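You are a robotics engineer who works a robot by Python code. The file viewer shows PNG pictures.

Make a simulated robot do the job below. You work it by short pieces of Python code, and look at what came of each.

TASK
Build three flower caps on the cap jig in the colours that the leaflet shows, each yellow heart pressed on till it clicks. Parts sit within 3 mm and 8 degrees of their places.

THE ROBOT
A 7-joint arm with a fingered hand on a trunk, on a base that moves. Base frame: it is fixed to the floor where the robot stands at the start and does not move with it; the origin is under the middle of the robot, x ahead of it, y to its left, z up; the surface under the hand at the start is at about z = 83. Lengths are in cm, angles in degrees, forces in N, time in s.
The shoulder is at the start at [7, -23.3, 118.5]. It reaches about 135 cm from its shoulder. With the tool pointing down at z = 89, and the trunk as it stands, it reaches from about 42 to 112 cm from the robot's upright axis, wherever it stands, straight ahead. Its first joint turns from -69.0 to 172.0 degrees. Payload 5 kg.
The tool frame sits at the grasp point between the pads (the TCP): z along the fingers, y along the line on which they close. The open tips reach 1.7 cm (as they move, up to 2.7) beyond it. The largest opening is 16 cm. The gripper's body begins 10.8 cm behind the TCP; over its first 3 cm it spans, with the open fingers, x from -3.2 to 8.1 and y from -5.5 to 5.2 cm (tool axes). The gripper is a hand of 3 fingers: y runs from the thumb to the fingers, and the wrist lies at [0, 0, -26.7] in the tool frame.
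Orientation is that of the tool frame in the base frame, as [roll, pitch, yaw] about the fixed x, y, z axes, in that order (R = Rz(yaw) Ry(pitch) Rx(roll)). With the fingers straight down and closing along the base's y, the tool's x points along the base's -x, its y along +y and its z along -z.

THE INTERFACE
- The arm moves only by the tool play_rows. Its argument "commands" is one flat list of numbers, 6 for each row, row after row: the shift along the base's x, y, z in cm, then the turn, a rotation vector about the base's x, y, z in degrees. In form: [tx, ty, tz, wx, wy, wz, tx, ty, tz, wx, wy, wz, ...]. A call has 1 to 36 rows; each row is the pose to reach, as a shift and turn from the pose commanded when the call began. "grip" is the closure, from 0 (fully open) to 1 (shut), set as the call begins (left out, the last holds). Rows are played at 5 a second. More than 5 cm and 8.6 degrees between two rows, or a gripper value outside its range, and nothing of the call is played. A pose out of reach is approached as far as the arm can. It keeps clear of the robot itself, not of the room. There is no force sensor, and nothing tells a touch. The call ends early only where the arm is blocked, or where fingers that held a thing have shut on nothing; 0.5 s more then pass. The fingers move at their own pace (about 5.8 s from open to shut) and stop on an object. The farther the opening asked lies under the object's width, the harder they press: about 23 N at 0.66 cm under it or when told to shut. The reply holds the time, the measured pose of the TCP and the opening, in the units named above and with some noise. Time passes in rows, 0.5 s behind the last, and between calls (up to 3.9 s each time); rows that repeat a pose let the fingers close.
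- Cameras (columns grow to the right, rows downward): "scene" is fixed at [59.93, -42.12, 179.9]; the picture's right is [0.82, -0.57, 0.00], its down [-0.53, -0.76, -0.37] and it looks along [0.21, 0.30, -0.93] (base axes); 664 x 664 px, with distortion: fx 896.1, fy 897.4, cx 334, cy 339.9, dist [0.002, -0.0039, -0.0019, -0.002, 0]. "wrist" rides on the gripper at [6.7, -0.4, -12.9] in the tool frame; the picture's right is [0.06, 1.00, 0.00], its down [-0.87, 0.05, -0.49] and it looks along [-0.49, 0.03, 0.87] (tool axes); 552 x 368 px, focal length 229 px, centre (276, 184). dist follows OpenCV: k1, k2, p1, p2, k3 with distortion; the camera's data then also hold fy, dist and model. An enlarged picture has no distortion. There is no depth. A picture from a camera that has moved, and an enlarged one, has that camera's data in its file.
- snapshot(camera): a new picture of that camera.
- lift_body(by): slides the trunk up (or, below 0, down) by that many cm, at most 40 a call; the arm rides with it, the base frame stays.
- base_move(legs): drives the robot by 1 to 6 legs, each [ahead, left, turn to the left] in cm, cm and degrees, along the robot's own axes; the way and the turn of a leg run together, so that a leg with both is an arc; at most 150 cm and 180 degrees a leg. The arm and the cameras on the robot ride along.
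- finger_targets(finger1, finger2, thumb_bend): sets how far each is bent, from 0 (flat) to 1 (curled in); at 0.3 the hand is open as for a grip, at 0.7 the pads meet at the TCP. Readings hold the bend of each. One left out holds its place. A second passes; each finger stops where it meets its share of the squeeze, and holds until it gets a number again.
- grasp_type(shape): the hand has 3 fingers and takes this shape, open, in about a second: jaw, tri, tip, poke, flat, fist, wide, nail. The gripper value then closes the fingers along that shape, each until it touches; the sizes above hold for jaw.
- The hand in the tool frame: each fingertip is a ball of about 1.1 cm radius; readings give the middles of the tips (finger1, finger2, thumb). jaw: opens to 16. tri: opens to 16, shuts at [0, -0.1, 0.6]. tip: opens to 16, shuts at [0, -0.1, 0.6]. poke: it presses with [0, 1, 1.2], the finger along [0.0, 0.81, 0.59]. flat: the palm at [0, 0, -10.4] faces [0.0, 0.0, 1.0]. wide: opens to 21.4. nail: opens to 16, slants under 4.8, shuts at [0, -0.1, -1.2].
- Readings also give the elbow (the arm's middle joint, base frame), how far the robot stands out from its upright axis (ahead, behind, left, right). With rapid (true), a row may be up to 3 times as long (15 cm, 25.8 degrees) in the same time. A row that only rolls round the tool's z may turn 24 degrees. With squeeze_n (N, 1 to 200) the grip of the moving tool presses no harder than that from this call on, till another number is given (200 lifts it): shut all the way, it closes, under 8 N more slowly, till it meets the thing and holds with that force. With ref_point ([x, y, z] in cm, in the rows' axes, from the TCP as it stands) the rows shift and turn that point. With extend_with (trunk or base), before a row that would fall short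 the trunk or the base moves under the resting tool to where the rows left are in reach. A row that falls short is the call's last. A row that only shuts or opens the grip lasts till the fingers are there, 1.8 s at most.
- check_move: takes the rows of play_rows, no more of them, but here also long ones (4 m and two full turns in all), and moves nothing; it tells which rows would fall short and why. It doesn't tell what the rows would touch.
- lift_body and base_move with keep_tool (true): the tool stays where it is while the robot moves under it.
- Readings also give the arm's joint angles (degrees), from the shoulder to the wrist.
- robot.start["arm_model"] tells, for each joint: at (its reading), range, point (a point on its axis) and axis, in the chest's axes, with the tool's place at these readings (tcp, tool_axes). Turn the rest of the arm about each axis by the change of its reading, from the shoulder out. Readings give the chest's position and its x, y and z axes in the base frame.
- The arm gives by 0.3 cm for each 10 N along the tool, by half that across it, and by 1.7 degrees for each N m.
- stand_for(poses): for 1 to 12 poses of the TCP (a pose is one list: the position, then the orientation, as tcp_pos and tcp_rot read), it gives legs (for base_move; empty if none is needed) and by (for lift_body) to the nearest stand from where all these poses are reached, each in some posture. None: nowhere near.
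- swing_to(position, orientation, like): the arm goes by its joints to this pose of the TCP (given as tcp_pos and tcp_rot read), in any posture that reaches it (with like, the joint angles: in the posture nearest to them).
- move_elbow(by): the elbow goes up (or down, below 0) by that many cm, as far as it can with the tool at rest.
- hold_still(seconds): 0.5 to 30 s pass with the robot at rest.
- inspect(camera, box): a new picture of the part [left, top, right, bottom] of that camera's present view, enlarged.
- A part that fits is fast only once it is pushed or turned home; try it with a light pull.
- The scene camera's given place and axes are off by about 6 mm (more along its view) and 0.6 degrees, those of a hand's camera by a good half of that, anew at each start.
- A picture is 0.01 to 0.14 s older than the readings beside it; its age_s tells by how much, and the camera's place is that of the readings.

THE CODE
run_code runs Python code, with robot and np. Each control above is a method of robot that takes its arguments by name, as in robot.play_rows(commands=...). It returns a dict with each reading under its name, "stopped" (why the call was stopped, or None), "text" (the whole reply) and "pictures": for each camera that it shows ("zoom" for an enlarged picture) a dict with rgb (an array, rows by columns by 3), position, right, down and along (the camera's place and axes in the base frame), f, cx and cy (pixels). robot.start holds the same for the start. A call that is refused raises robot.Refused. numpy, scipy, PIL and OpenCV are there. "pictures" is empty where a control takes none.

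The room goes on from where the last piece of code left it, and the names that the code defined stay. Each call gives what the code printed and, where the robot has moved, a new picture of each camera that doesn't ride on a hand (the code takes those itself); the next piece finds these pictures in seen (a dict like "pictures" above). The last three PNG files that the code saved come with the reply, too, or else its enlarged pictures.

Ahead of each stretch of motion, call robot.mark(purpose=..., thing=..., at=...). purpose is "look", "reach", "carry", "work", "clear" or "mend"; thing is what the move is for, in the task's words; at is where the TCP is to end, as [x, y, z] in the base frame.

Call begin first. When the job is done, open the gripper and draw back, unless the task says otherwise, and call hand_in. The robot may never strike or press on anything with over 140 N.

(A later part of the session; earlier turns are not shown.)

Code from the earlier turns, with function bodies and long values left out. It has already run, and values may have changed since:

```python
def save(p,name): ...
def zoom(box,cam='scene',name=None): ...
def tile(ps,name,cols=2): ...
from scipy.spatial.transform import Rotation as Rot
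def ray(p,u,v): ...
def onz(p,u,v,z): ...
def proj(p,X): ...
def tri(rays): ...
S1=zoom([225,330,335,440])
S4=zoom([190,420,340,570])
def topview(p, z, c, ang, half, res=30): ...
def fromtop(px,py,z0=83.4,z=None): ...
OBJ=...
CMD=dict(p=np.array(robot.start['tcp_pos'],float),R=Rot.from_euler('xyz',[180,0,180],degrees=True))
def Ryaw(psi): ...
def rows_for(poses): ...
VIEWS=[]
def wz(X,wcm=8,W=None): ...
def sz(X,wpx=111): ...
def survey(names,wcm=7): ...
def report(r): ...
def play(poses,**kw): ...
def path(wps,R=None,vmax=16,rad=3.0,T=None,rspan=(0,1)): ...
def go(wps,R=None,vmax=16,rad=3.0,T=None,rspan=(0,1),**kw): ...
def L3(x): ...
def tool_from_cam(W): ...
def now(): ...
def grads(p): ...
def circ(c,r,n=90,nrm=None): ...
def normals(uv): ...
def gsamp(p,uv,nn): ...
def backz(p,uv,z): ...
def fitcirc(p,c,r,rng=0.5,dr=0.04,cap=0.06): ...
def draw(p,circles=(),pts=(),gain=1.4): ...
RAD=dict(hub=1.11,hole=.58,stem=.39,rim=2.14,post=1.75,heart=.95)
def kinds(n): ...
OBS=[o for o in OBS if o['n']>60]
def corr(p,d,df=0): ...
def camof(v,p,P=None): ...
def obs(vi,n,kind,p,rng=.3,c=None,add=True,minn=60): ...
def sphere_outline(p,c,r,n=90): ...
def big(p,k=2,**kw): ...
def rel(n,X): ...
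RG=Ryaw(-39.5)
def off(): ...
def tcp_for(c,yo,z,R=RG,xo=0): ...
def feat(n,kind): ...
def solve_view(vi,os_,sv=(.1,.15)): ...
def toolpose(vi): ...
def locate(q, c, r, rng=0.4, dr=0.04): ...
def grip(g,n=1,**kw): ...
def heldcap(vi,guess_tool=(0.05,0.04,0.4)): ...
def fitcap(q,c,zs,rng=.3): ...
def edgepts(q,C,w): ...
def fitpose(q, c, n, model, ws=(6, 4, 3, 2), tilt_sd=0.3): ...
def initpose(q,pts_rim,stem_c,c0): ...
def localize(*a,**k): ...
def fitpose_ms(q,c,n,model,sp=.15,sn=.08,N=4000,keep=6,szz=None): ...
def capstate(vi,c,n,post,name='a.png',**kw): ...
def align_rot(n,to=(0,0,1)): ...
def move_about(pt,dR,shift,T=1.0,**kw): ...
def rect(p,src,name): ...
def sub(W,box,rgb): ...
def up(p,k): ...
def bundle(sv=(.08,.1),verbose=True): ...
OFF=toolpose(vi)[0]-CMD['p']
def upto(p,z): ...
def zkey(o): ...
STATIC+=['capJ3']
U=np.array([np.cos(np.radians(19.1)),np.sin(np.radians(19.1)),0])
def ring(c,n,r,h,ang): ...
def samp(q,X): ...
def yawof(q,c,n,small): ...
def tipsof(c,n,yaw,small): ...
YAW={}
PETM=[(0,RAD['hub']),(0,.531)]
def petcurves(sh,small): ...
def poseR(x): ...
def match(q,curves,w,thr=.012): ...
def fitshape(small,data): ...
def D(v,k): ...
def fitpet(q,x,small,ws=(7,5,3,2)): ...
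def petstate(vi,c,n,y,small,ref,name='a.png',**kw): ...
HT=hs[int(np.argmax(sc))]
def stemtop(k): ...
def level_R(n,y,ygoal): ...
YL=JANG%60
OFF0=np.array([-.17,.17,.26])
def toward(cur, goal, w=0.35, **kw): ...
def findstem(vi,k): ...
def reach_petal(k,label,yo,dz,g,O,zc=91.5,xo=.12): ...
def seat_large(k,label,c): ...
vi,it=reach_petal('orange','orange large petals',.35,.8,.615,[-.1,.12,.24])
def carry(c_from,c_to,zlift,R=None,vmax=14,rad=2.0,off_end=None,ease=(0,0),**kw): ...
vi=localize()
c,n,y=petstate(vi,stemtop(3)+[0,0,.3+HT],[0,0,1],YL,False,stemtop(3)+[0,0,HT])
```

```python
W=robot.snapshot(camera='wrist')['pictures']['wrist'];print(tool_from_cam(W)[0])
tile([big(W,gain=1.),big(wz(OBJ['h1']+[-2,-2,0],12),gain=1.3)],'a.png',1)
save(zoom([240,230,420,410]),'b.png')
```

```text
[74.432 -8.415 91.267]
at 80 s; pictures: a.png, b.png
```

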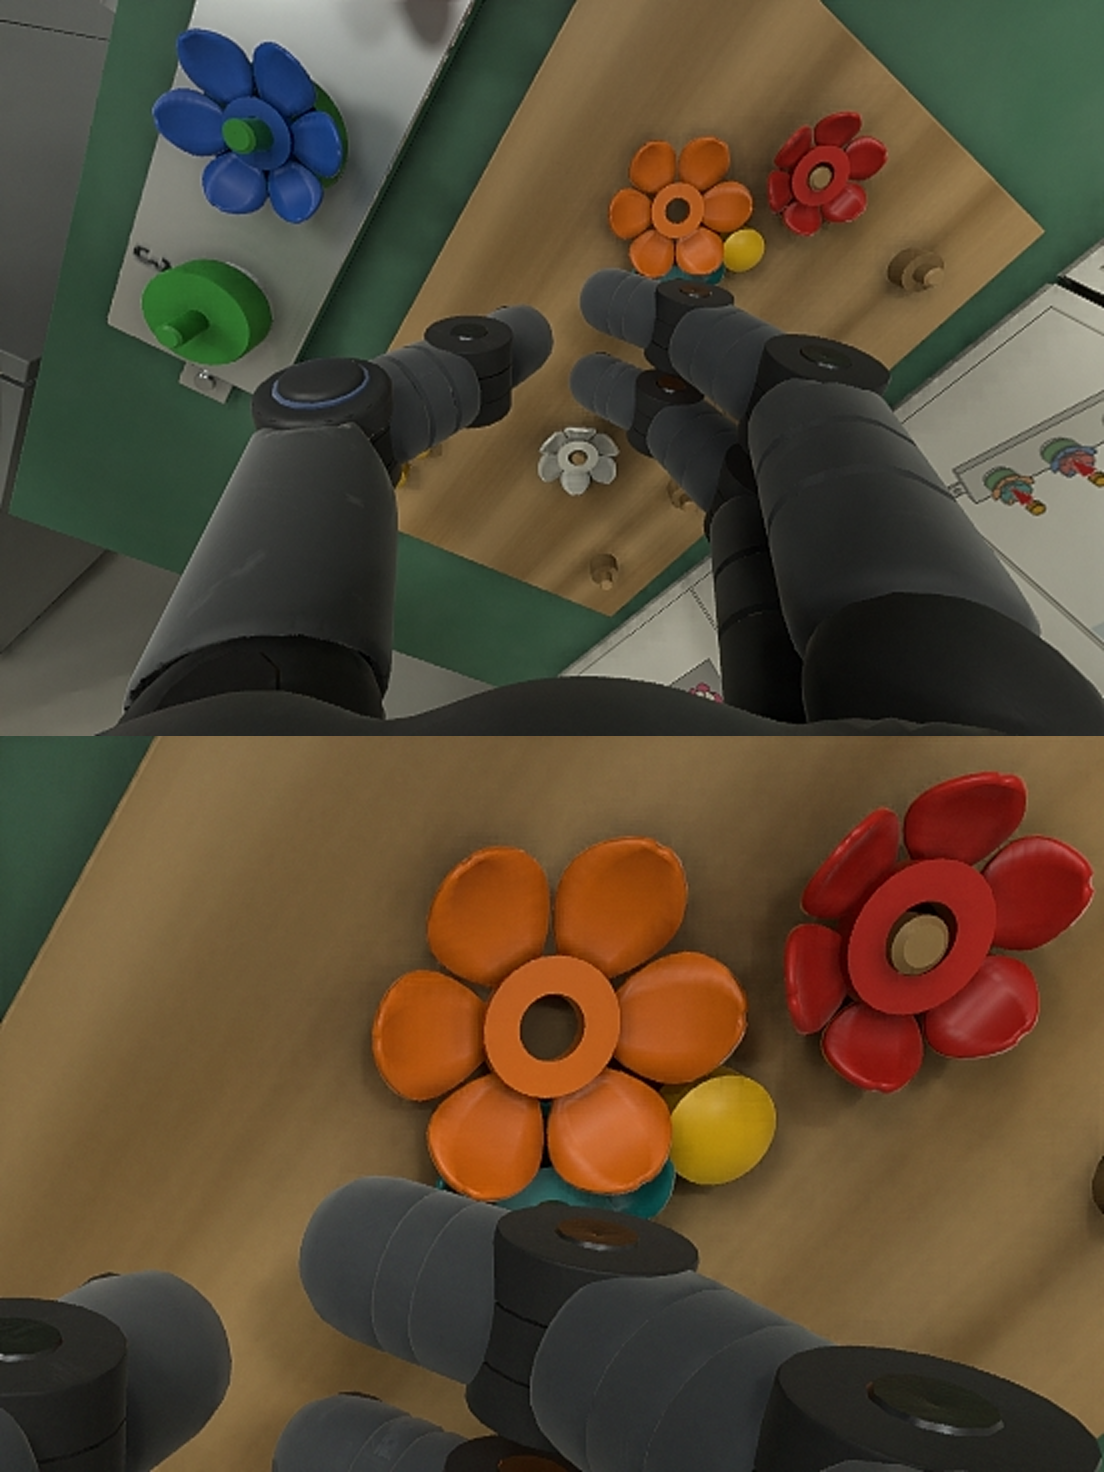

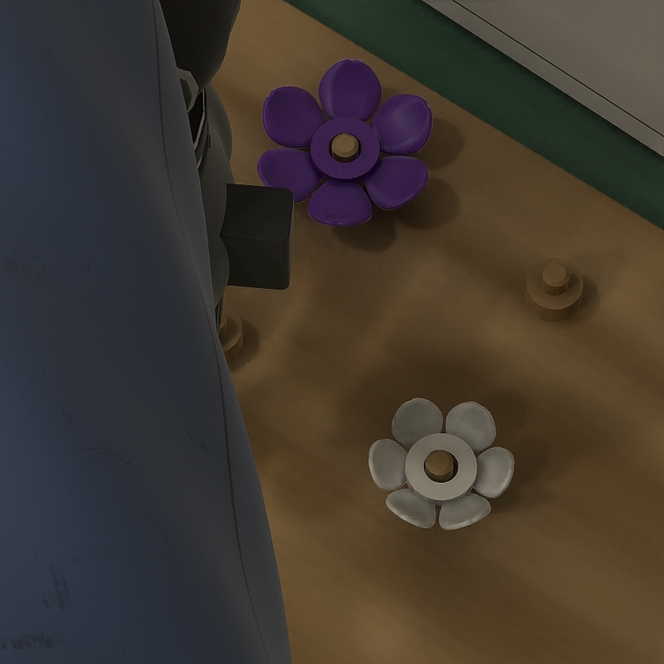

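```python
STATIC+=['capJ3']
for k in ('teal','h1'): STATIC.remove(k)
OBS[:]=[o for o in OBS if o['v']!=43]
vi=localize();tp,tR=toolpose(vi)
for k in ('capJ2','capJ3'):
    q=camof(vi,VIEWS[vi]['z'][k]);f=fitcirc(q,feat(k,'stem'),RAD['stem'],.7,.03);print(k,f['c']-feat(k,'stem'),f['r'],f['n'])
Wc=camof(vi,VIEWS[vi]['W'])
g=onz(Wc,339,105,84.8);q=camof(vi,wz(g,8))
c,n,E=fitpose_ms(q,g,[0,0,1],PETM,sp=.2,sn=.2,szz=.3);print(c,n,len(E))
x,E=max([fitpet(q,np.r_[c,m[0],m[1],yy],False,(12,9,7,5,3,2)) for yy in (45,52,58,65) for m in (n[:2]/n[2],(0,0),(-.2,.15))],key=lambda r:len(r[1]))
print(x,len(E),np.degrees(np.arctan(np.hypot(x[3],x[4]))));XO=x
q2=camof(vi,wz(OBJ['h1'],4));f=fitcirc(q2,OBJ['h1'],RAD['heart'],.4,.03);print('h1',f['c']-OBJ['h1'],f['r'],f['n'])
tile([big(q,pts=E,gain=1.3),big(wz(OBJ['h1']+[0,-2,0],4),gain=1.8)],'a.png',1)
```

```text
drop white hub 3.2
 drop capJ2 stem 1.4
view 44 d [-0.024  0.079  0.005 -0.092 -0.214  0.388] [('red', 'hub', 0.3), ('capJ3', 'stem', 0.3), ('capJ3', 'rim', 0.4)]
 tool [74.463 -8.531 91.31 ] OFF [ 8.2   13.168  1.583] rot [-1.031  0.147 -0.625]
capJ2 [ 0.024 -0.02   0.   ] 0.40030143419484776 79
capJ3 [0.001 0.003 0.   ] 0.37866860765411275 111
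[74.922 -2.441 84.55 ] [-0.15   0.044  0.988] 240
[74.965 -2.425 84.412 -0.175  0.044 57.834] 319 10.239116622176432
h1 [ 0.1   -0.127  0.   ] 0.9218650459314977 107
at 80 s; pictures: a.png
```

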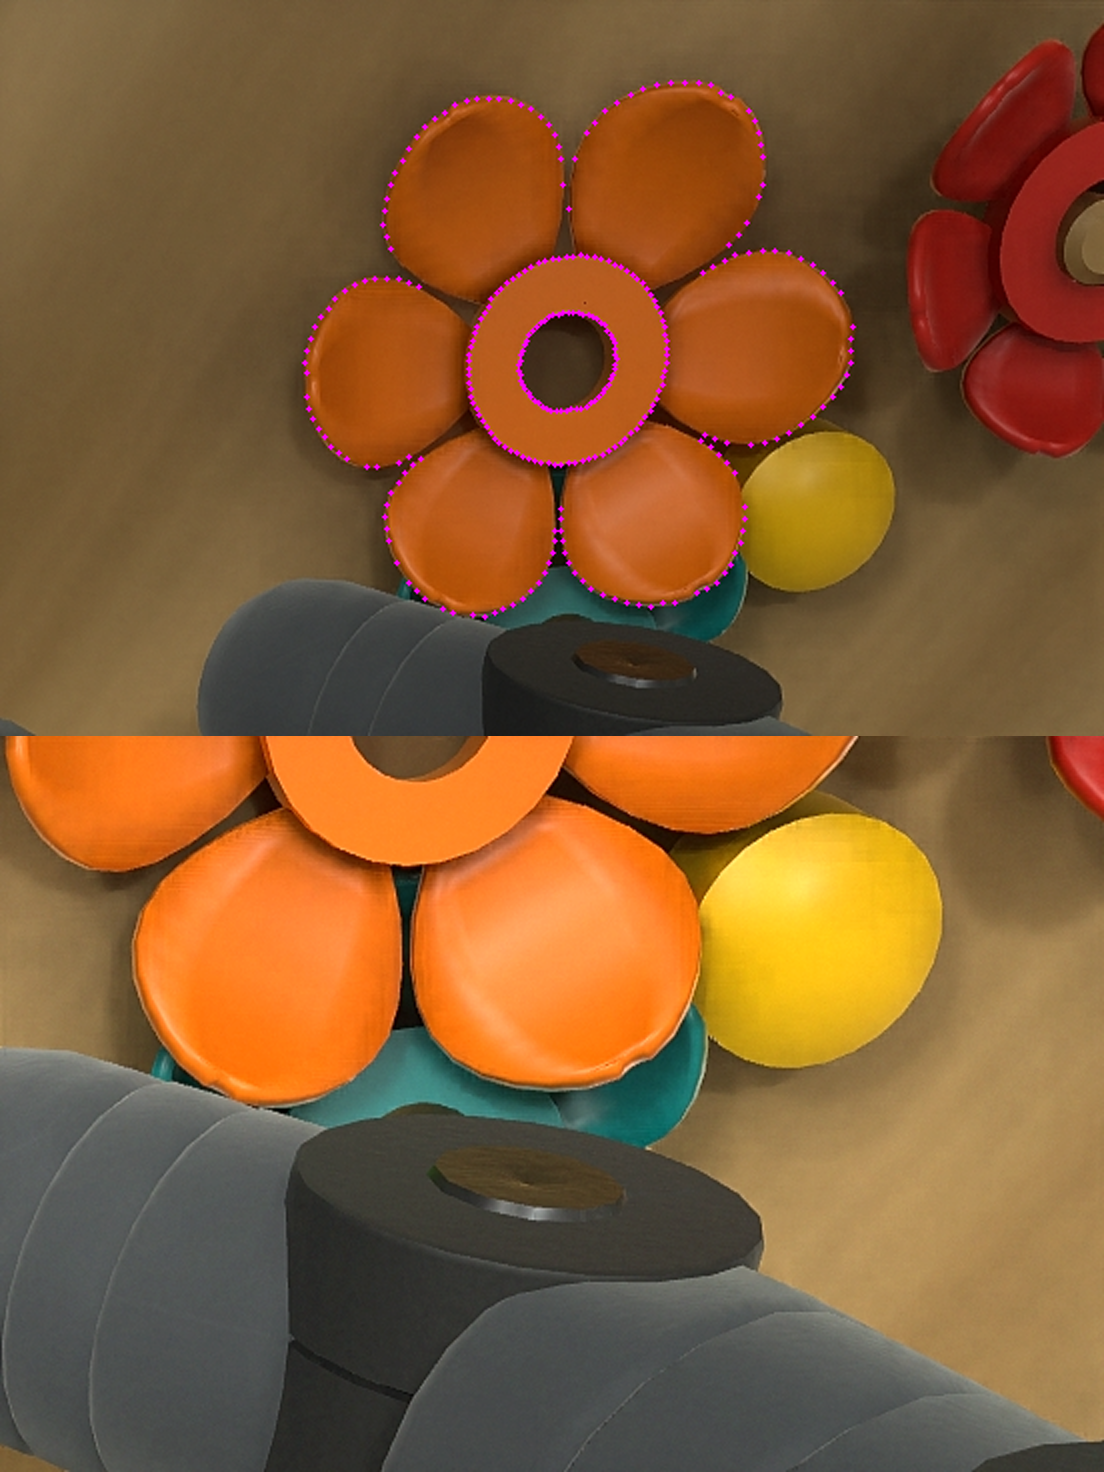

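```python
for k in ('white','purple','h2','h3'):
    p=camof('s',sz(OBJ[k]));f=fitcirc(p,OBJ[k],RAD[kinds(k)[0]],.3,.01);print(k,f['c']-OBJ[k],f['n'])
    if k=='white' and f['n']>100: OBJ[k]=f['c']
CMD['p']=tp-np.array([-.12,.13,.26]);CMD['R']=tR
_play=play
def play(poses,**kw):
    r=_play(poses,**kw)
    if r['stopped']:
        p,R=tool_from_cam(robot.snapshot(camera='wrist')['pictures']['wrist']);CMD['p']=p-np.array([-.12,.13,.26]);CMD['R']=R
        raise RuntimeError(r['stopped'])
    return r
robot.mark(purpose='mend',thing='orange large petals',at=[76,-3.6,90])
r=go([np.array([76.0,-3.8,89.8])],RG,T=1.4,grip=.63)
vi=localize()
tile([big(VIEWS[vi]['W'],gain=1.),big(wz(np.array([76.8,-3.8,84.5]),8),gain=1.5)],'a.png',1)
```

```text
white [-0.003 -0.001  0.   ] 120
purple [-0.001 -0.004  0.   ] 119
h2 [0.007 0.003 0.   ] 115
h3 [0.004 0.001 0.   ] 113
t 81.5 stopped None tcp [75.68, -3.49, 89.97] err [-0.32  0.31  0.17] roterr [ 0.218 -0.05   0.2  ] 
 open 5.71 bend [0.55, 0.55, 0.56] tips [[1.49, 3.97, 0.6], [-1.49, 4.0, 0.72], [-0.01, -4.17, 0.49]] 
 q [115.2, 20.6, -117.0, 102.2, -67.7, 19.0, 119.2] elbow [56.58, -39.88, 139.69] chest [0.65, -0.27, 118.42]
 drop white hub 3.3
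view 45 d [-0.134  0.198  0.14  -0.118 -0.164  0.34 ] [('red', 'hub', 0.3), ('capJ2', 'stem', 0.9), ('capJ3', 'stem', 0.4), ('capJ3', 'rim', 0.6)]
 tool [75.855 -3.664 89.974] OFF [-0.145  0.136  0.174] rot [ 0.204 -0.342 -0.186]
at 82 s; pictures: scene, a.png
```

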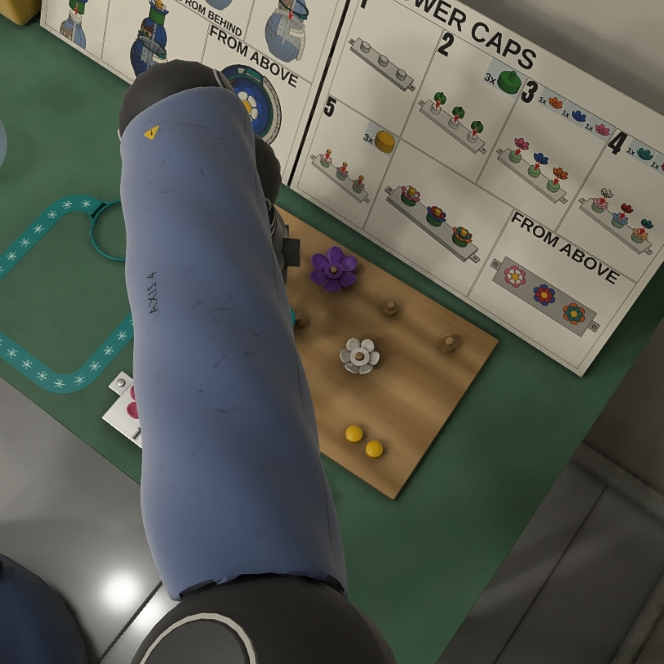

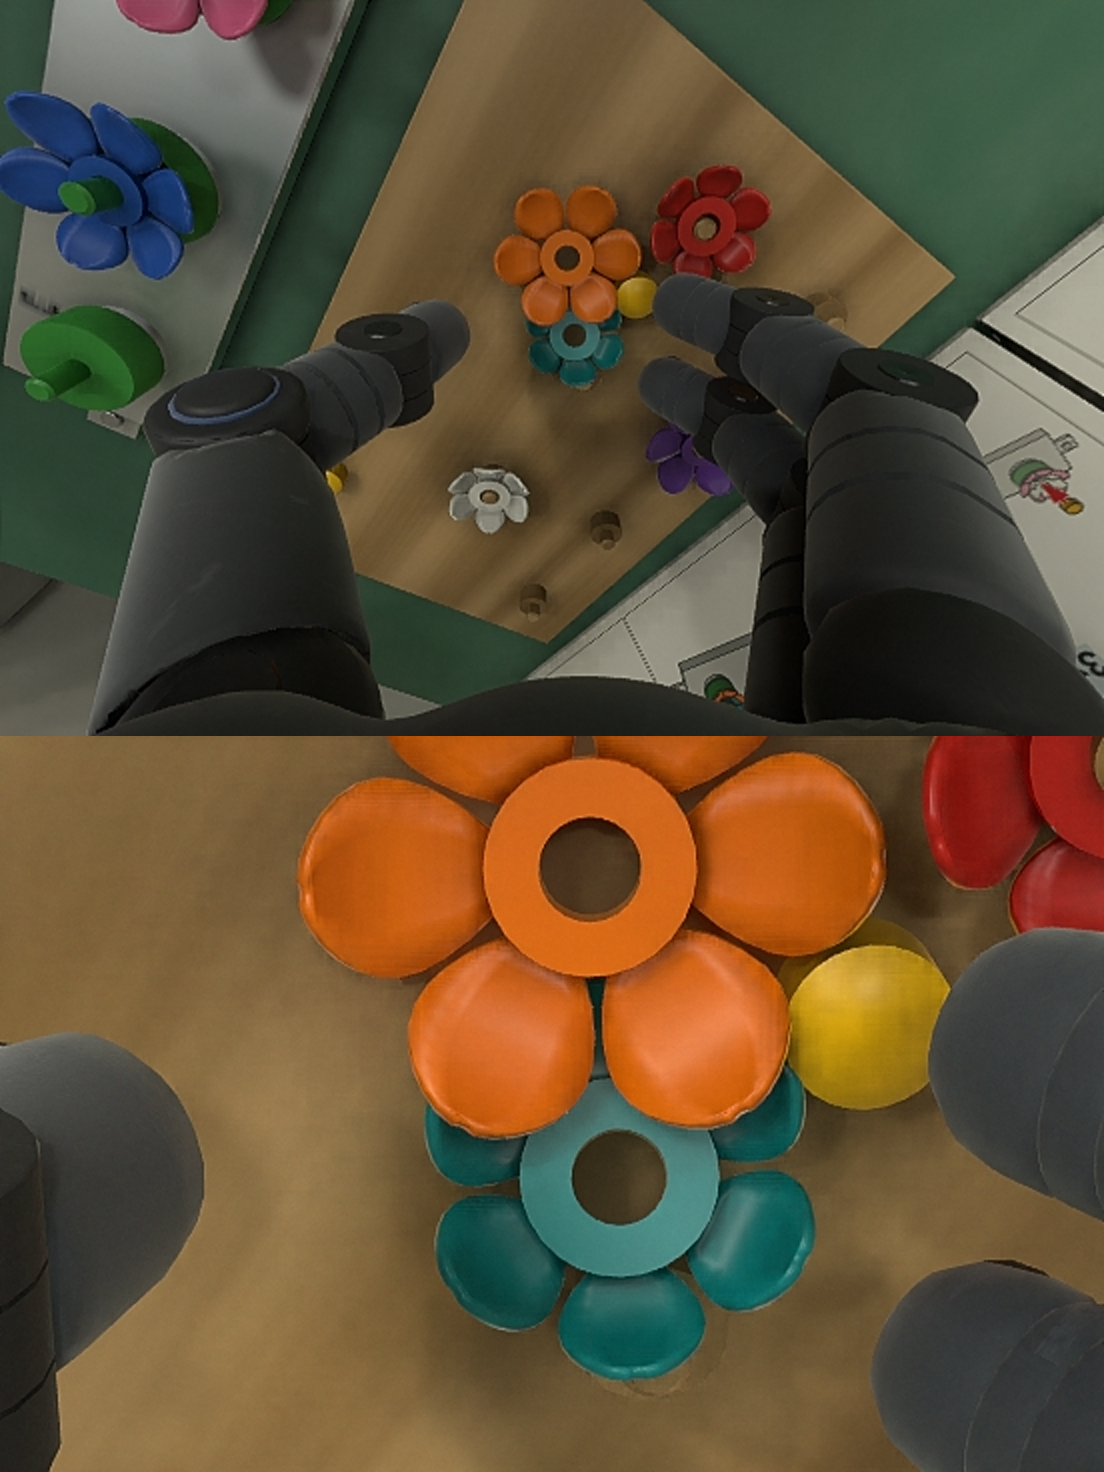

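```python
STATIC.remove('red');OBS[:]=[o for o in OBS if o['v'] not in (44,45)]
vi=localize()
for k in ('red','h1'):
    q=camof(vi,wz(OBJ[k],4));f=fitcirc(q,OBJ[k],RAD[kinds(k)[0]],.4,.03);print(k,f['c']-OBJ[k],f['r'],f['n']);OBJ[k]=f['c']
STATIC+=['red','h1']
def freepet(vi,g,small,yaws,tilts=(),wcm=7,sn=.25,szz=.3,sp=.25,n0=(0,0,1)):
    q=camof(vi,wz(g,wcm))
    c,n,E=fitpose_ms(q,g,n0,PETM,sp=sp,sn=sn,szz=szz)
    R_=[fitpet(q,np.r_[c,m[0],m[1],yy],small,(12,9,7,5,3,2)) for yy in yaws for m in (n[:2]/n[2],)+tuple(tilts)]
    x,E=max(R_,key=lambda r:len(r[1]));print(x,len(E),'tilt',round(np.degrees(np.arctan(np.hypot(x[3],x[4]))),1),'dir',round(np.degrees(np.arctan2(x[4],x[3]))))
    return x,draw(q,pts=E)
Wc=camof(vi,VIEWS[vi]['W'])
XO,i1=freepet(vi,onz(Wc,283.5,129,84.5),False,(52,58),[(-.17,.04)])
XT,i2=freepet(vi,onz(Wc,287.5,167.5,84.8),True,(10,20,30,40),[(-.4,.3),(-.6,.4)],n0=(-.4,.3,1))
XR,i3=freepet(vi,OBJ['red'],True,(10,20,30,40),[(0,0)],sn=.03,sp=.05);YAW['red']=XR[5]%60
for u,v in ((462,0),(320,345),(955,277),(643,0)): X=onz(Wc,u/2,v/2,83.88);print('board',X,X@U)
for u,v in ((312,0),(205,400)): X=onz(Wc,u/2,v/2,84.31);print('jig',X,X@U)
tile([i1,i2,i3],'a.png',3)
```

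```text
view 46 d [-0.007  0.141  0.081  0.104 -0.241 -0.055] [('white', 'hub', 0.3), ('capJ2', 'stem', 0.6), ('capJ3', 'stem', 0.4), ('capJ3', 'rim', 0.4)]
 tool [75.813 -3.505 89.972] OFF [-0.187  0.295  0.172] rot [ 0.122 -0.01   0.121]
red [-0.115  0.161  0.   ] 1.101904364427535 119
h1 [0.003 0.031 0.   ] 0.922845262389812 93
[74.86  -2.33  84.436 -0.236  0.078 58.319] 282 tilt 14.0 dir 162
[77.851 -4.012 84.71  -0.373  0.208 30.231] 257 tilt 23.2 dir 151
[76.751  2.818 85.348  0.006  0.004 15.882] 316 tilt 0.4 dir 35
board [65.769 -0.288 83.88 ] 62.05436934448269
board [ 71.599 -14.222  83.88 ] 63.00325266984751
board [85.573 10.91  83.88 ] 84.43182697655772
board [69.294  4.632 83.88 ] 66.99448955130796
jig [63.013 -4.258 84.31 ] 58.15129264952733
jig [ 70.283 -20.87   84.31 ] 59.58450605806884
at 82 s; pictures: a.png
```

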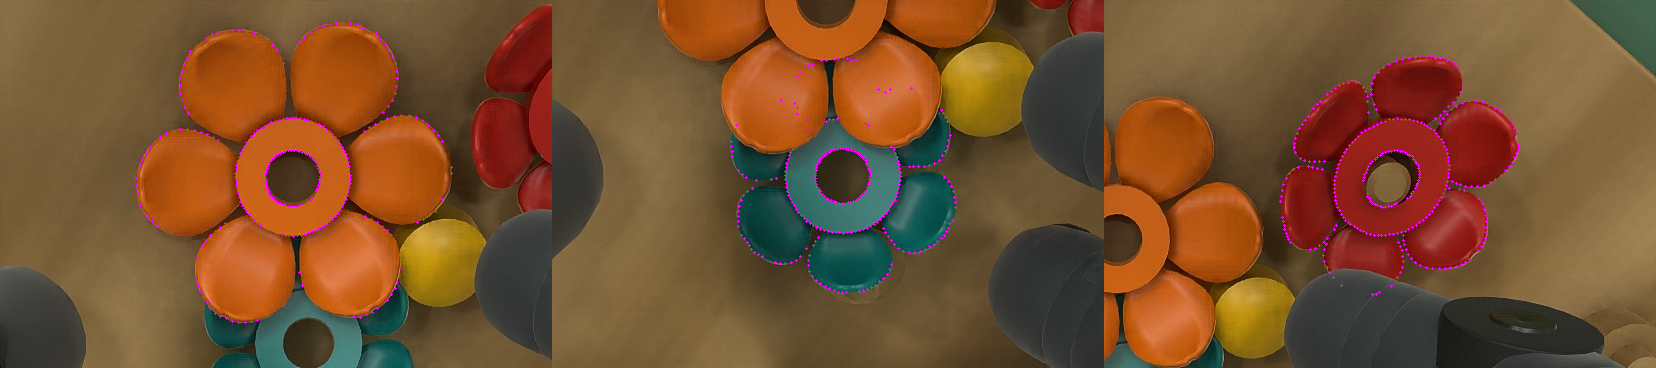

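```python
Vv=np.array([-U[1],U[0],0])
s4=camof('s',S4);s1=camof('s',S1)
for p,u,v,z in ((s4,622,348,84.31),(s4,150,2,84.31),(s1,0,345,83.88),(s1,480,662,83.88)):
    X=onz(p,u,v,z);print(X@U,X@Vv)
print([(OBJ[k]@U,OBJ[k]@Vv) for k in('post1','post2')])
def Rtilt(psi,tx=0,ty=0): return Ryaw(psi)*Rot.from_euler('xy',[tx,ty],degrees=True)
RD=Rtilt(-62,-18)
TH=np.array([0,-4.17,.49])
print('fingers over thumb',RD.apply(np.array([[1.5,4,.6],[-1.5,4,.6]])-TH))
ball=np.array([74.65,-2.27,85.59])
T=ball+[0,0,.35]-RD.apply(TH)
O=np.array([-.15,.2,.22])
print(robot.check_move(commands=rows_for([(T-O,RD),(T-O+[-4.5,-3.3,-.6],RD)]))['text'])
robot.mark(purpose='mend',thing='orange large petals',at=L3(T))
r=go([T-O+[0,0,2],T-O],RD,vmax=8,rspan=(0,.85))
vi=localize();tp,tR=toolpose(vi);print('thumb',tp+tR.apply(TH)-ball)
q=camof(vi,wz(XO[:3],8))
tile([big(q,circles=[sphere_outline(q,tp+tR.apply(TH),1.2)],gain=1.5),big(VIEWS[vi]['W'],gain=1.)],'a.png',1)
```

```text
59.217836440914304 -46.09972573848547
59.167578137349 -31.30695070095427
62.361480907283784 -28.794246855605735
62.84606192847791 -39.78335263286212
[(np.float64(55.77411858308189), np.float64(-24.586798962817443)), (np.float64(55.77784189262892), np.float64(-33.11384319908562))]
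fingers over thumb [[6.186 4.988 2.42 ]
 [7.595 2.339 2.42 ]]
every row is in reach
fingertips at the last pose, as now bent (base frame): [[76.2, -0.5, 87.7], [77.6, -3.2, 87.7], [70.1, -5.5, 85.4]]
t 83.2 stopped None tcp [77.93, -0.58, 87.71] err [-0.238  0.099  0.235] roterr [-0.047  0.088  0.7  ] 
 open 5.71 bend [0.55, 0.55, 0.56] tips [[1.49, 3.97, 0.6], [-1.49, 4.0, 0.72], [-0.01, -4.17, 0.49]] 
 q [110.8, 25.4, -113.4, 110.1, -60.2, -2.1, 145.2] elbow [56.02, -44.61, 135.73] chest [0.64, -0.29, 118.46]
view 47 d [ 0.089 -0.034  0.001  0.038  0.055 -0.027] [('white', 'hub', 0.3), ('red', 'hub', 0.3), ('h1', 'heart', 0.3)]
 tool [78.08  -0.532 87.719] OFF [-0.088  0.148  0.244] rot [-0.13   0.044  0.568]
thumb [ 0.079 -0.09   0.381]
at 83 s; pictures: scene, a.png
```

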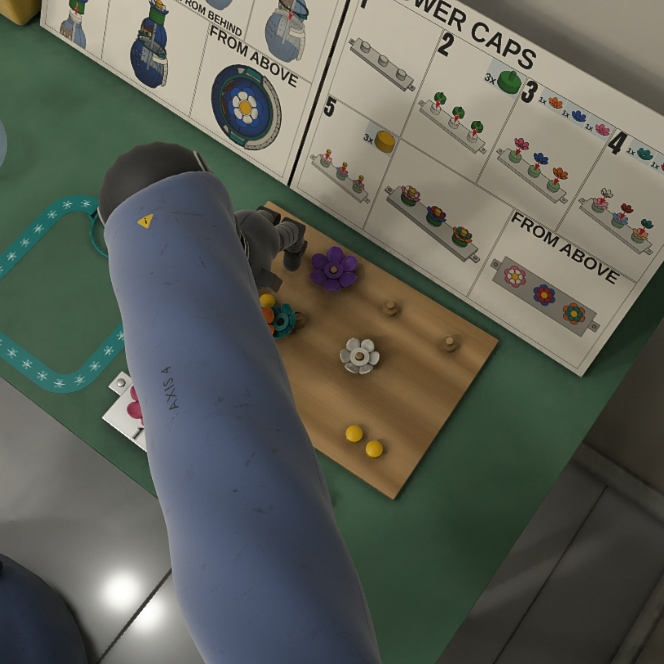

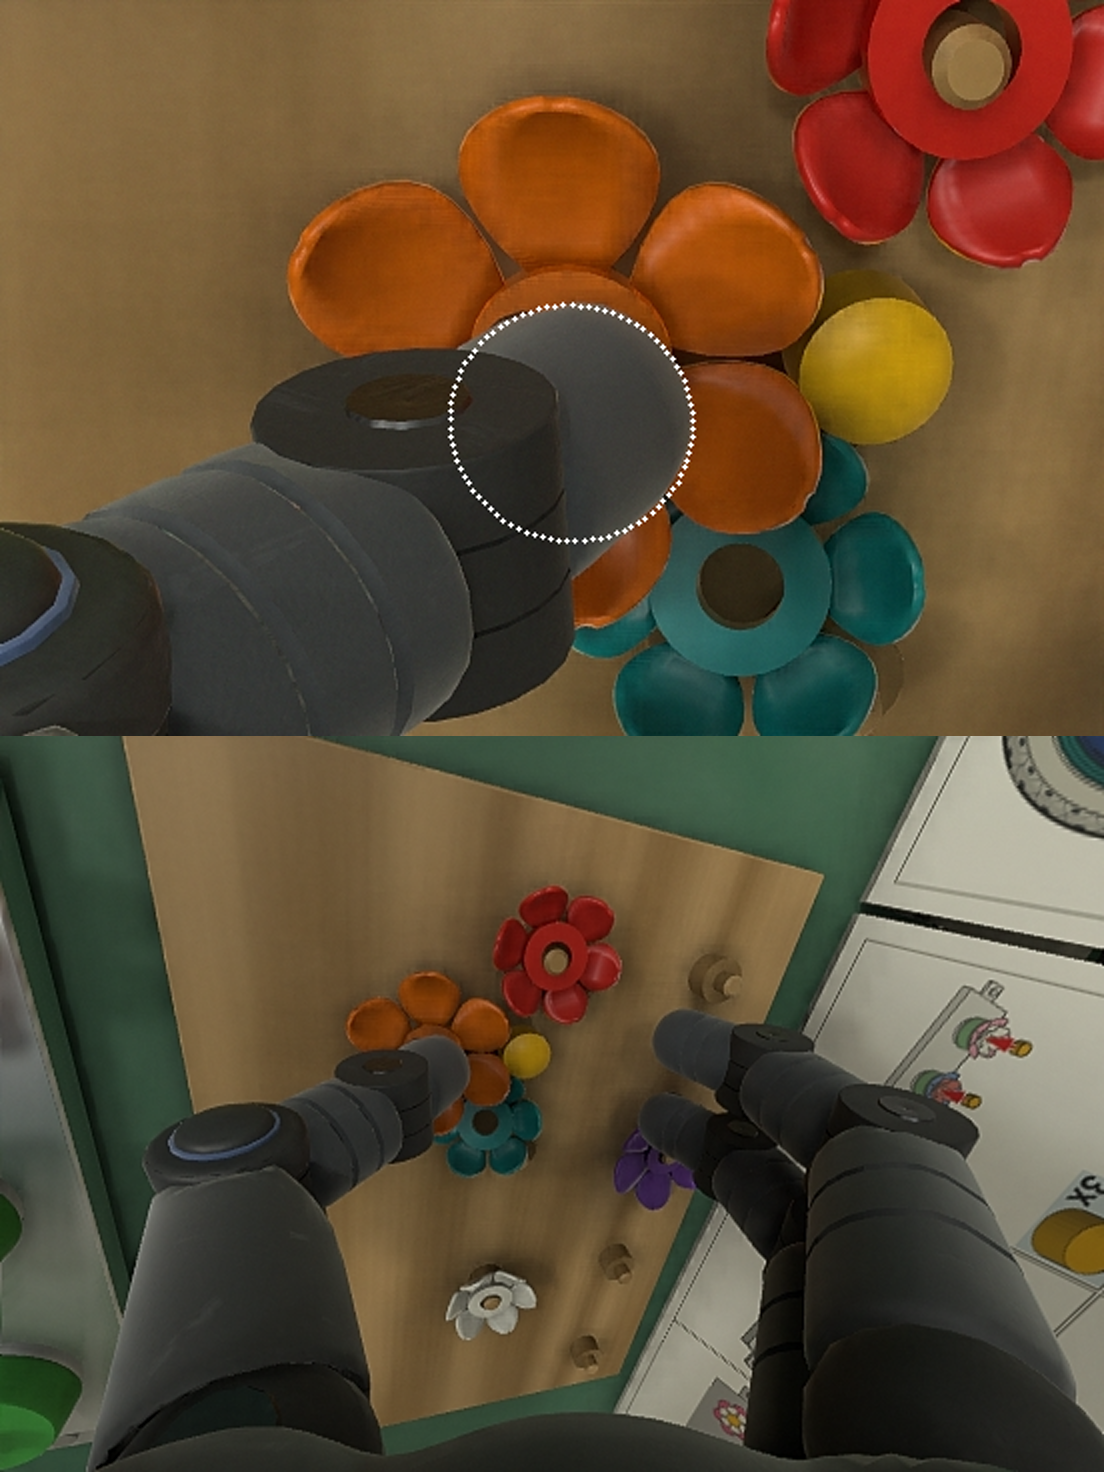

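```python
P0=CMD['p']+[-.05,.06,-.38]
r=go([P0+[0,0,-.08],P0+[-1.4,-.25,-.3]],vmax=1.6,rad=.1)
vi=localize();tp,tR=toolpose(vi);b=tp+tR.apply(TH);print('thumb',b)
q=camof(vi,wz(b-[0,0,1],8))
x,E=max([fitpet(q,np.r_[b[0]+dx,b[1]+dy,84.36,0,0,yy],False,(12,9,7,5,3,2)) for yy in (52,58,64) for dx in (0,.3) for dy in(-.15,.15)],key=lambda r:len(r[1]));print(x,len(E))
tile([big(q,pts=E,gain=1.5)],'a.png',1)
```

```text
t 85.4 stopped None tcp [76.43, -0.69, 87.26] err [-0.288  0.179  0.465] roterr [-0.325  0.393  0.7  ] 
 open 5.86 bend [0.55, 0.55, 0.55] tips [[1.49, 3.97, 0.6], [-1.49, 4.0, 0.72], [0.01, -4.02, 0.36]] 
 q [110.5, 25.8, -113.1, 111.9, -60.7, -2.8, 146.4] elbow [56.27, -44.63, 135.37] chest [0.52, -0.29, 118.53]
 drop h1 heart 4.5
view 48 d [ 0.098 -0.016  0.036  0.014  0.009  0.03 ] [('white', 'hub', 0.3), ('red', 'hub', 0.3)]
 tool [76.512 -0.65  87.365] OFF [-0.206  0.219  0.57 ] rot [-0.211  0.389  0.633]
thumb [73.152 -2.485 85.639]
[73.631 -2.582 84.302 -0.024 -0.013 59.269] 190
at 85 s; pictures: scene, a.png
```

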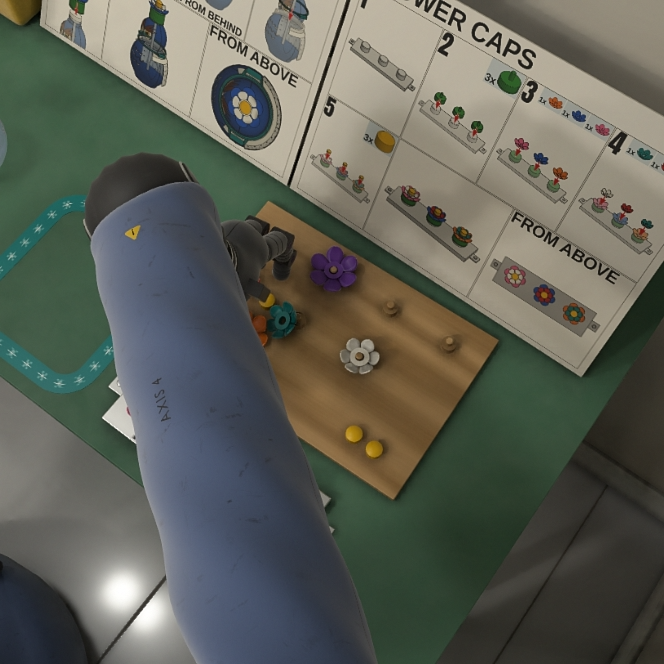

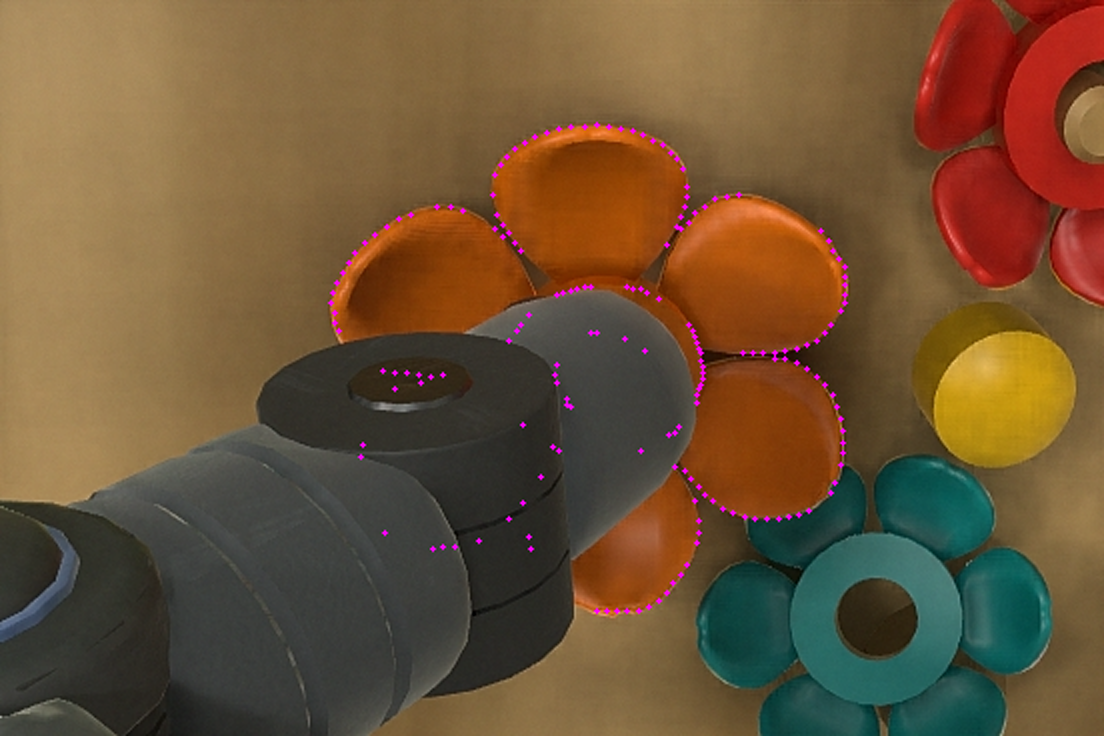

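```python
STATIC.remove('h1')
goal=64.6*U-28.3*Vv;d=goal-np.r_[x[:2],0]
r=go([CMD['p']+d*.12+[0,0,.13],CMD['p']+d+[0,0,.13]],vmax=3,rad=.2)
vi=localize();tp,tR=toolpose(vi);b=tp+tR.apply(TH);print('thumb',b)
q=camof(vi,wz(b-[0,0,1],8))
x,E=max([fitpet(q,np.r_[goal[0]+dx,goal[1]+dy,84.34,0,0,yy],False,(12,9,7,5,3,2)) for yy in (50,59,68) for dx in (0,.4) for dy in(0,.4)],key=lambda r:len(r[1]));print(x,len(E),x[:3]@U,x[:3]@Vv)
tile([big(q,pts=E,gain=1.5),big(VIEWS[vi]['W'],gain=1.)],'a.png',1)
```

```text
t 88.2 stopped None tcp [73.2, -3.53, 87.34] err [-0.191  0.361  0.415] roterr [-0.325  0.393  0.6  ] 
 open 5.88 bend [0.55, 0.55, 0.55] tips [[1.49, 3.97, 0.6], [-1.49, 4.0, 0.72], [0.06, -4.29, 0.48]] 
 q [111.4, 29.5, -113.5, 117.4, -61.1, -4.3, 147.8] elbow [54.17, -48.27, 135.76] chest [0.55, -0.36, 118.66]
view 49 d [-0.038  0.167 -0.063  0.123 -0.033  0.022] [('white', 'hub', 0.4), ('h2', 'heart', 0.3), ('h3', 'heart', 0.4), ('capJ2', 'stem', 0.3), ('red', 'hub', 0.3)]
 tool [73.28  -3.642 87.475] OFF [-0.111  0.249  0.551] rot [-0.123  0.409  0.622]
thumb [69.919 -5.473 85.748]
[70.294 -5.631 84.303 -0.004  0.009 58.817] 190 64.58206214267653 -28.32276440659919
at 88 s; pictures: scene, a.png
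```

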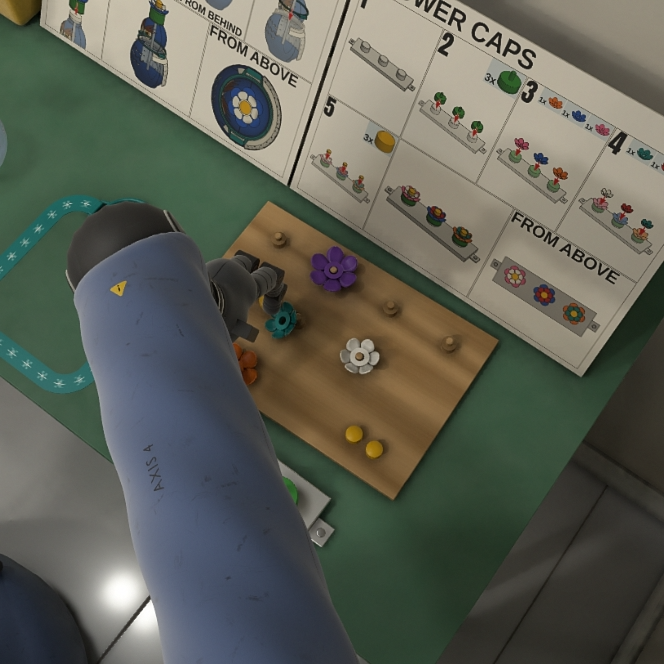

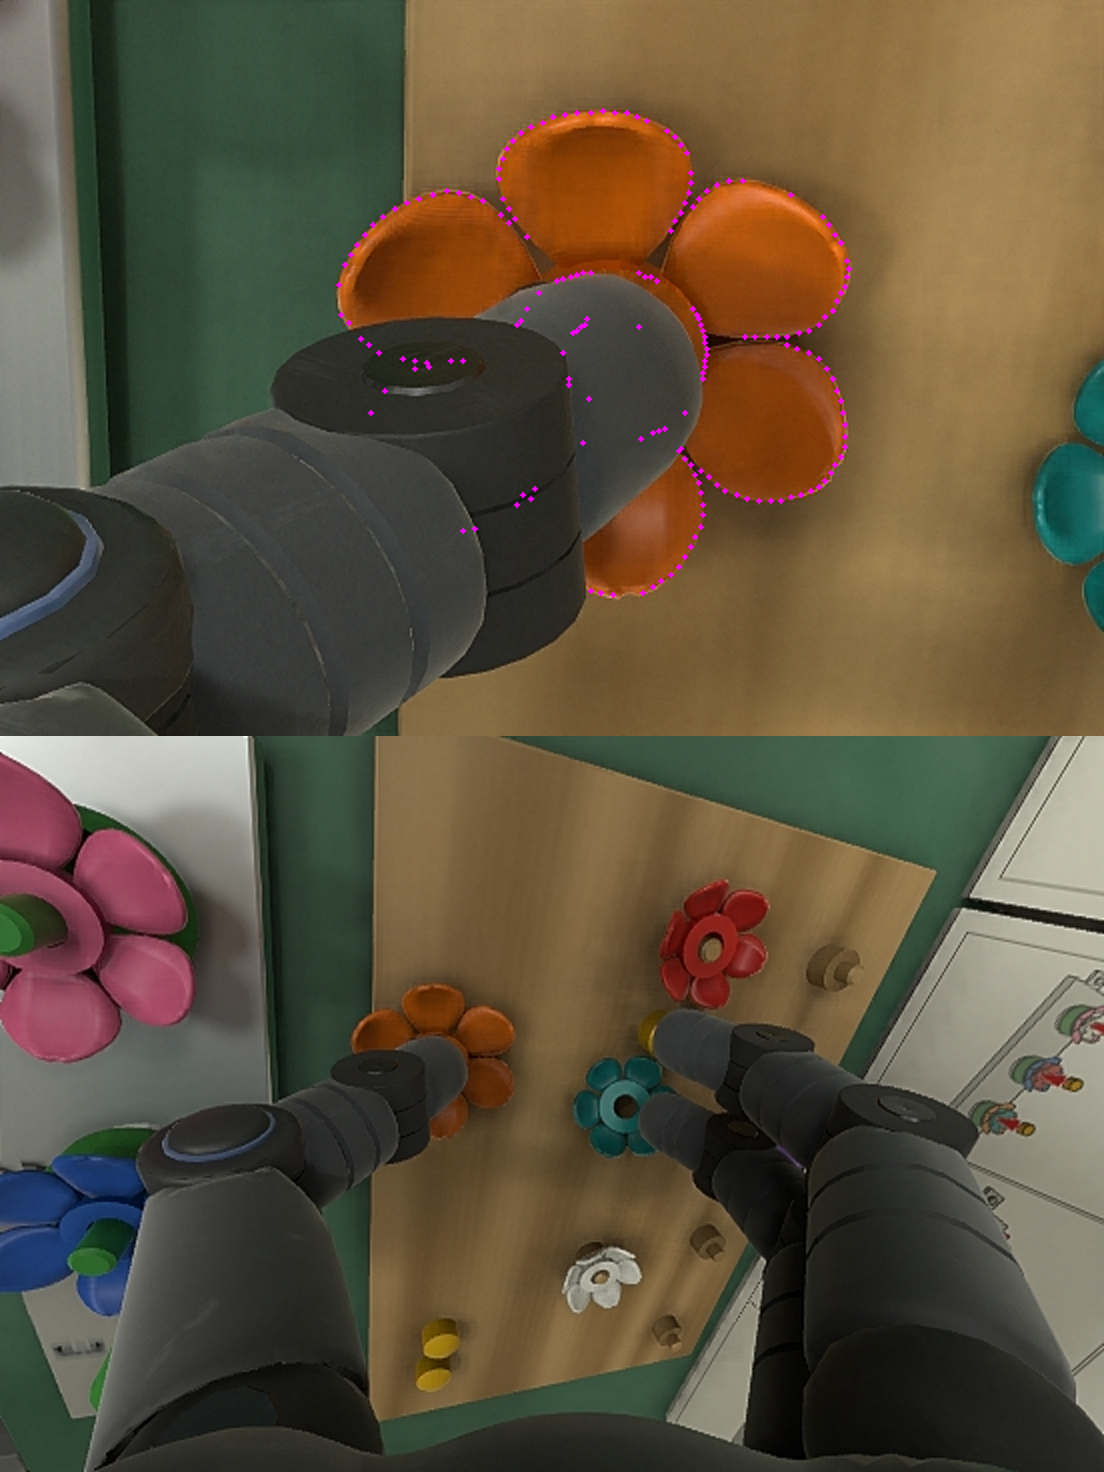

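```python
XO=x.copy();XO[2]=84.33
RO=Rtilt(XO[5]-30-90,-4)
F=np.array([0,4.0,.63])
T=XO[:3]-RO.apply([0.03,-.08,.9]);T[2]=85.13-RO.apply(F)[2]
O=np.array([-.17,.19,.27])
robot.mark(purpose='mend',thing='orange large petals',at=L3(T))
r=go([CMD['p']+[0,0,1.3],T-O+[0,0,2.3],T-O],RO,vmax=6,rad=.9,rspan=(.2,.72))
vi=localize();tp,tR=toolpose(vi);print('tips',tp+tR.apply(np.array([[1.5,4,.62],[-1.5,4,.62],[0,-4.17,.49]])))
c,n,y=petstate(vi,XO[:3],[0,0,1],XO[5],False,XO[:3])
```

```text
t 90.4 stopped None tcp [70.15, -5.68, 85.42] err [-0.344  0.159  0.211] roterr [ 0.136 -0.039  0.283] 
 open 5.82 bend [0.55, 0.55, 0.55] tips [[1.49, 3.97, 0.6], [-1.49, 4.0, 0.72], [0.04, -4.11, 0.45]] 
 q [111.8, 26.4, -115.5, 113.5, -65.9, 8.2, 146.3] elbow [55.81, -45.29, 136.31] chest [0.64, -0.34, 118.4]
view 50 d [-0.059 -0.002  0.007  0.103  0.007 -0.03 ] [('white', 'hub', 0.4), ('h2', 'heart', 0.5), ('h3', 'heart', 0.4), ('capJ1', 'stem', 0.2), ('red', 'hub', 0.2)]
 tool [70.244 -5.752 85.45 ] OFF [-0.249  0.087  0.24 ] rot [ 0.294 -0.099  0.254]
tips [[73.042 -2.479 85.132]
 [74.499 -5.101 85.121]
 [66.64  -7.752 84.654]]
hub-ref [-0.28  -0.154  0.059] axis [-0.    -0.004  1.   ] 0.22 302 yaw 59.0 in tool [ 0.078 -0.295  1.042] [ 0.     0.072 -0.997]
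at 91 s; pictures: scene, a.png
```

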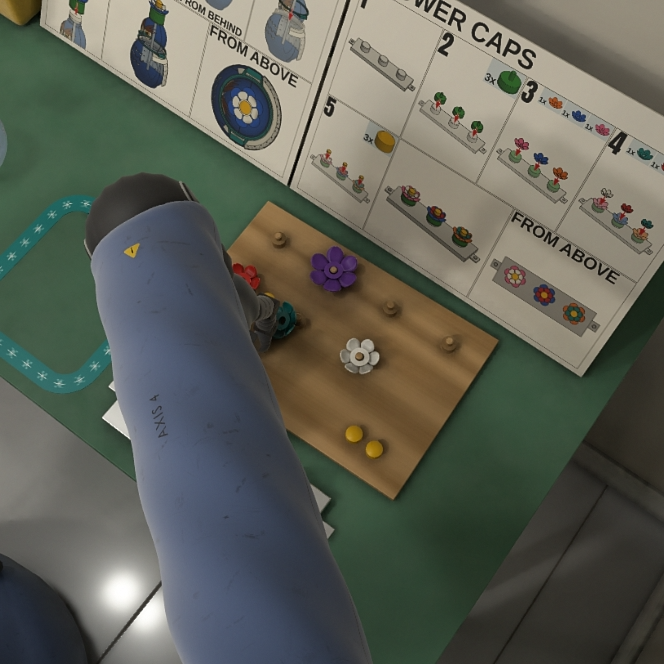

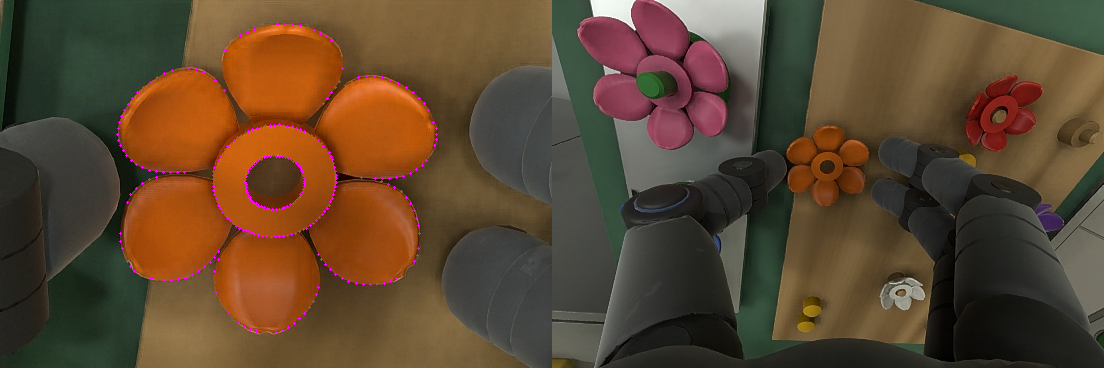

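```python
c0=c.copy()
r=go([CMD['p']+[-.1,-.06,-.09]],T=.6,grip=1,squeeze_n=7)
vi=localize()
c,n,y=petstate(vi,c0+[.05,.03,0],[0,0,1],y,False,c0,sn=.06)
```

```text
t 92.0 stopped None tcp [70.07, -5.76, 85.45] err [-0.324  0.139  0.331] roterr [ 0.136 -0.039  0.283] 
 open 4.64 bend [0.59, 0.59, 0.58] tips [[1.47, 3.27, 0.55], [-1.49, 3.22, 0.54], [-0.03, -3.53, 0.49]] 
 q [111.8, 26.4, -115.5, 113.6, -66.0, 8.2, 146.4] elbow [55.81, -45.29, 136.31] chest [0.63, -0.33, 118.4]
view 51 d [ 0.034 -0.061  0.003  0.138  0.05   0.002] [('white', 'hub', 0.4), ('h2', 'heart', 0.3), ('h3', 'heart', 0.3), ('capJ1', 'stem', 0.2), ('red', 'hub', 0.3)]
 tool [70.18  -5.748 85.454] OFF [-0.214  0.151  0.334] rot [ 0.282 -0.12   0.258]
hub-ref [0.059 0.074 0.039] axis [-0.01 -0.01  1.  ] 0.84 276 yaw 59.0 in tool [ 0.08  -0.151  1.018] [-0.001  0.06  -0.998]
at 92 s; pictures: scene, a.png
```

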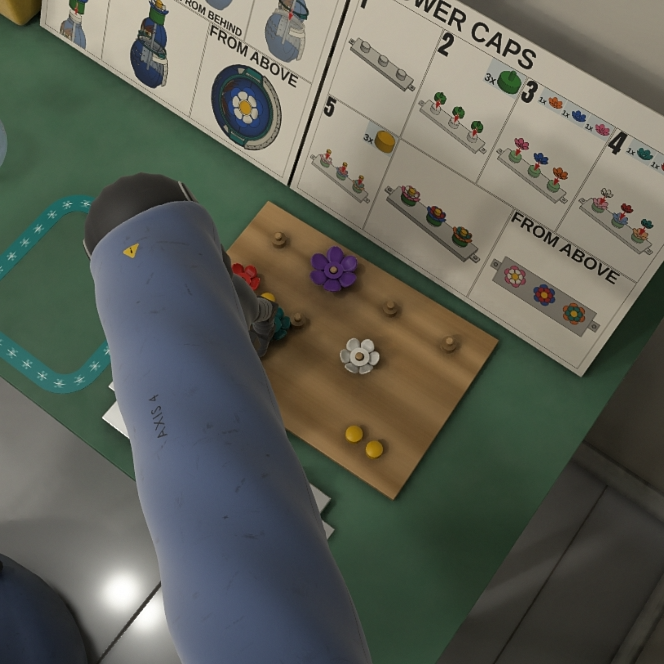

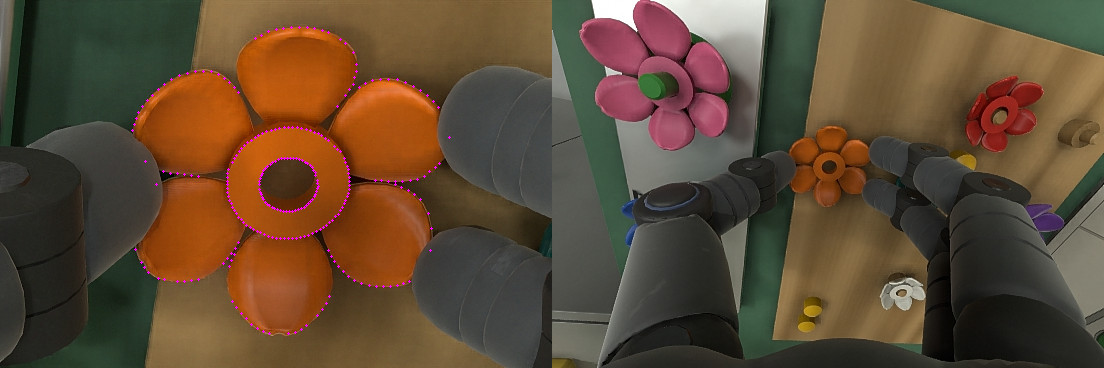

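```python
robot.mark(purpose='carry',thing='orange large petals',at=L3(OBJ['capJ3']+[0,0,1.5]))
r=go([CMD['p']+[0,0,1.2]],vmax=2.5)
vi=localize()
c,n,y=petstate(vi,c+[0,0,1.15],n,y,False,c0,sn=.06)
```

```text
t 93.1 stopped stopped in row 4: the held thing left the tool; the commanded pose is now the measured one tcp [70.2, -5.61, 86.41] err [-0.194  0.289  0.091] roterr [ 0.136 -0.039  0.283] 
 open 3.02 bend [0.62, 0.63, 0.62] tips [[1.46, 2.54, 0.57], [-1.48, 2.54, 0.57], [0.04, -2.69, 0.47]] 
 q [112.4, 26.5, -114.9, 113.5, -66.5, 9.0, 146.3] elbow [55.52, -45.33, 136.56] chest [0.64, -0.33, 118.4]
clock: 93.1
tcp_pos: [70.2, -5.61, 86.41]
tcp_rot: [175.9, -0.1, 119.1]
opening: 3.02
shape: jaw
bend: [0.62, 0.63, 0.62]
fingertips: [[1.46, 2.54, 0.57], [-1.48, 2.54, 0.57], [0.04, -2.69, 0.47]]
joint angles: [112.4, 26.5, -114.9, 113.5, -66.5, 9.0, 146.3]
elbow: [55.52, -45.33, 136.56]
joints allow a turn about the tool's z of: [30.0, -320.0]
trunk travel left (down, up): [-57.5, 36.5]
robot x, y, heading: [0.3, -0.26, 0.1]
stands out: [77.7, 28.0, 28.0, 54.7]
chest position: [0.64, -0.33, 118.4]
chest axes: [[1.0, 0.0, -0.0047], [0.0, 1.0, 0.003], [0.0047, -0.003, 1.0]]
stopped in row 4: the held thing left the tool; the commanded pose is now the measured one
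Traceback (most recent call last):
  File "code67", line 3, in <module>
    r=go([CMD['p']+[0,0,1.2]],vmax=2.5)
  File "code7", line 33, in go
    return play(path(wps,R,vmax,rad,T,rspan),**kw)
  File "code60", line 11, in play
    raise RuntimeError(r['stopped'])
RuntimeError: stopped in row 4: the held thing left the tool; the commanded pose is now the measured one
at 93 s; pictures: scene
```

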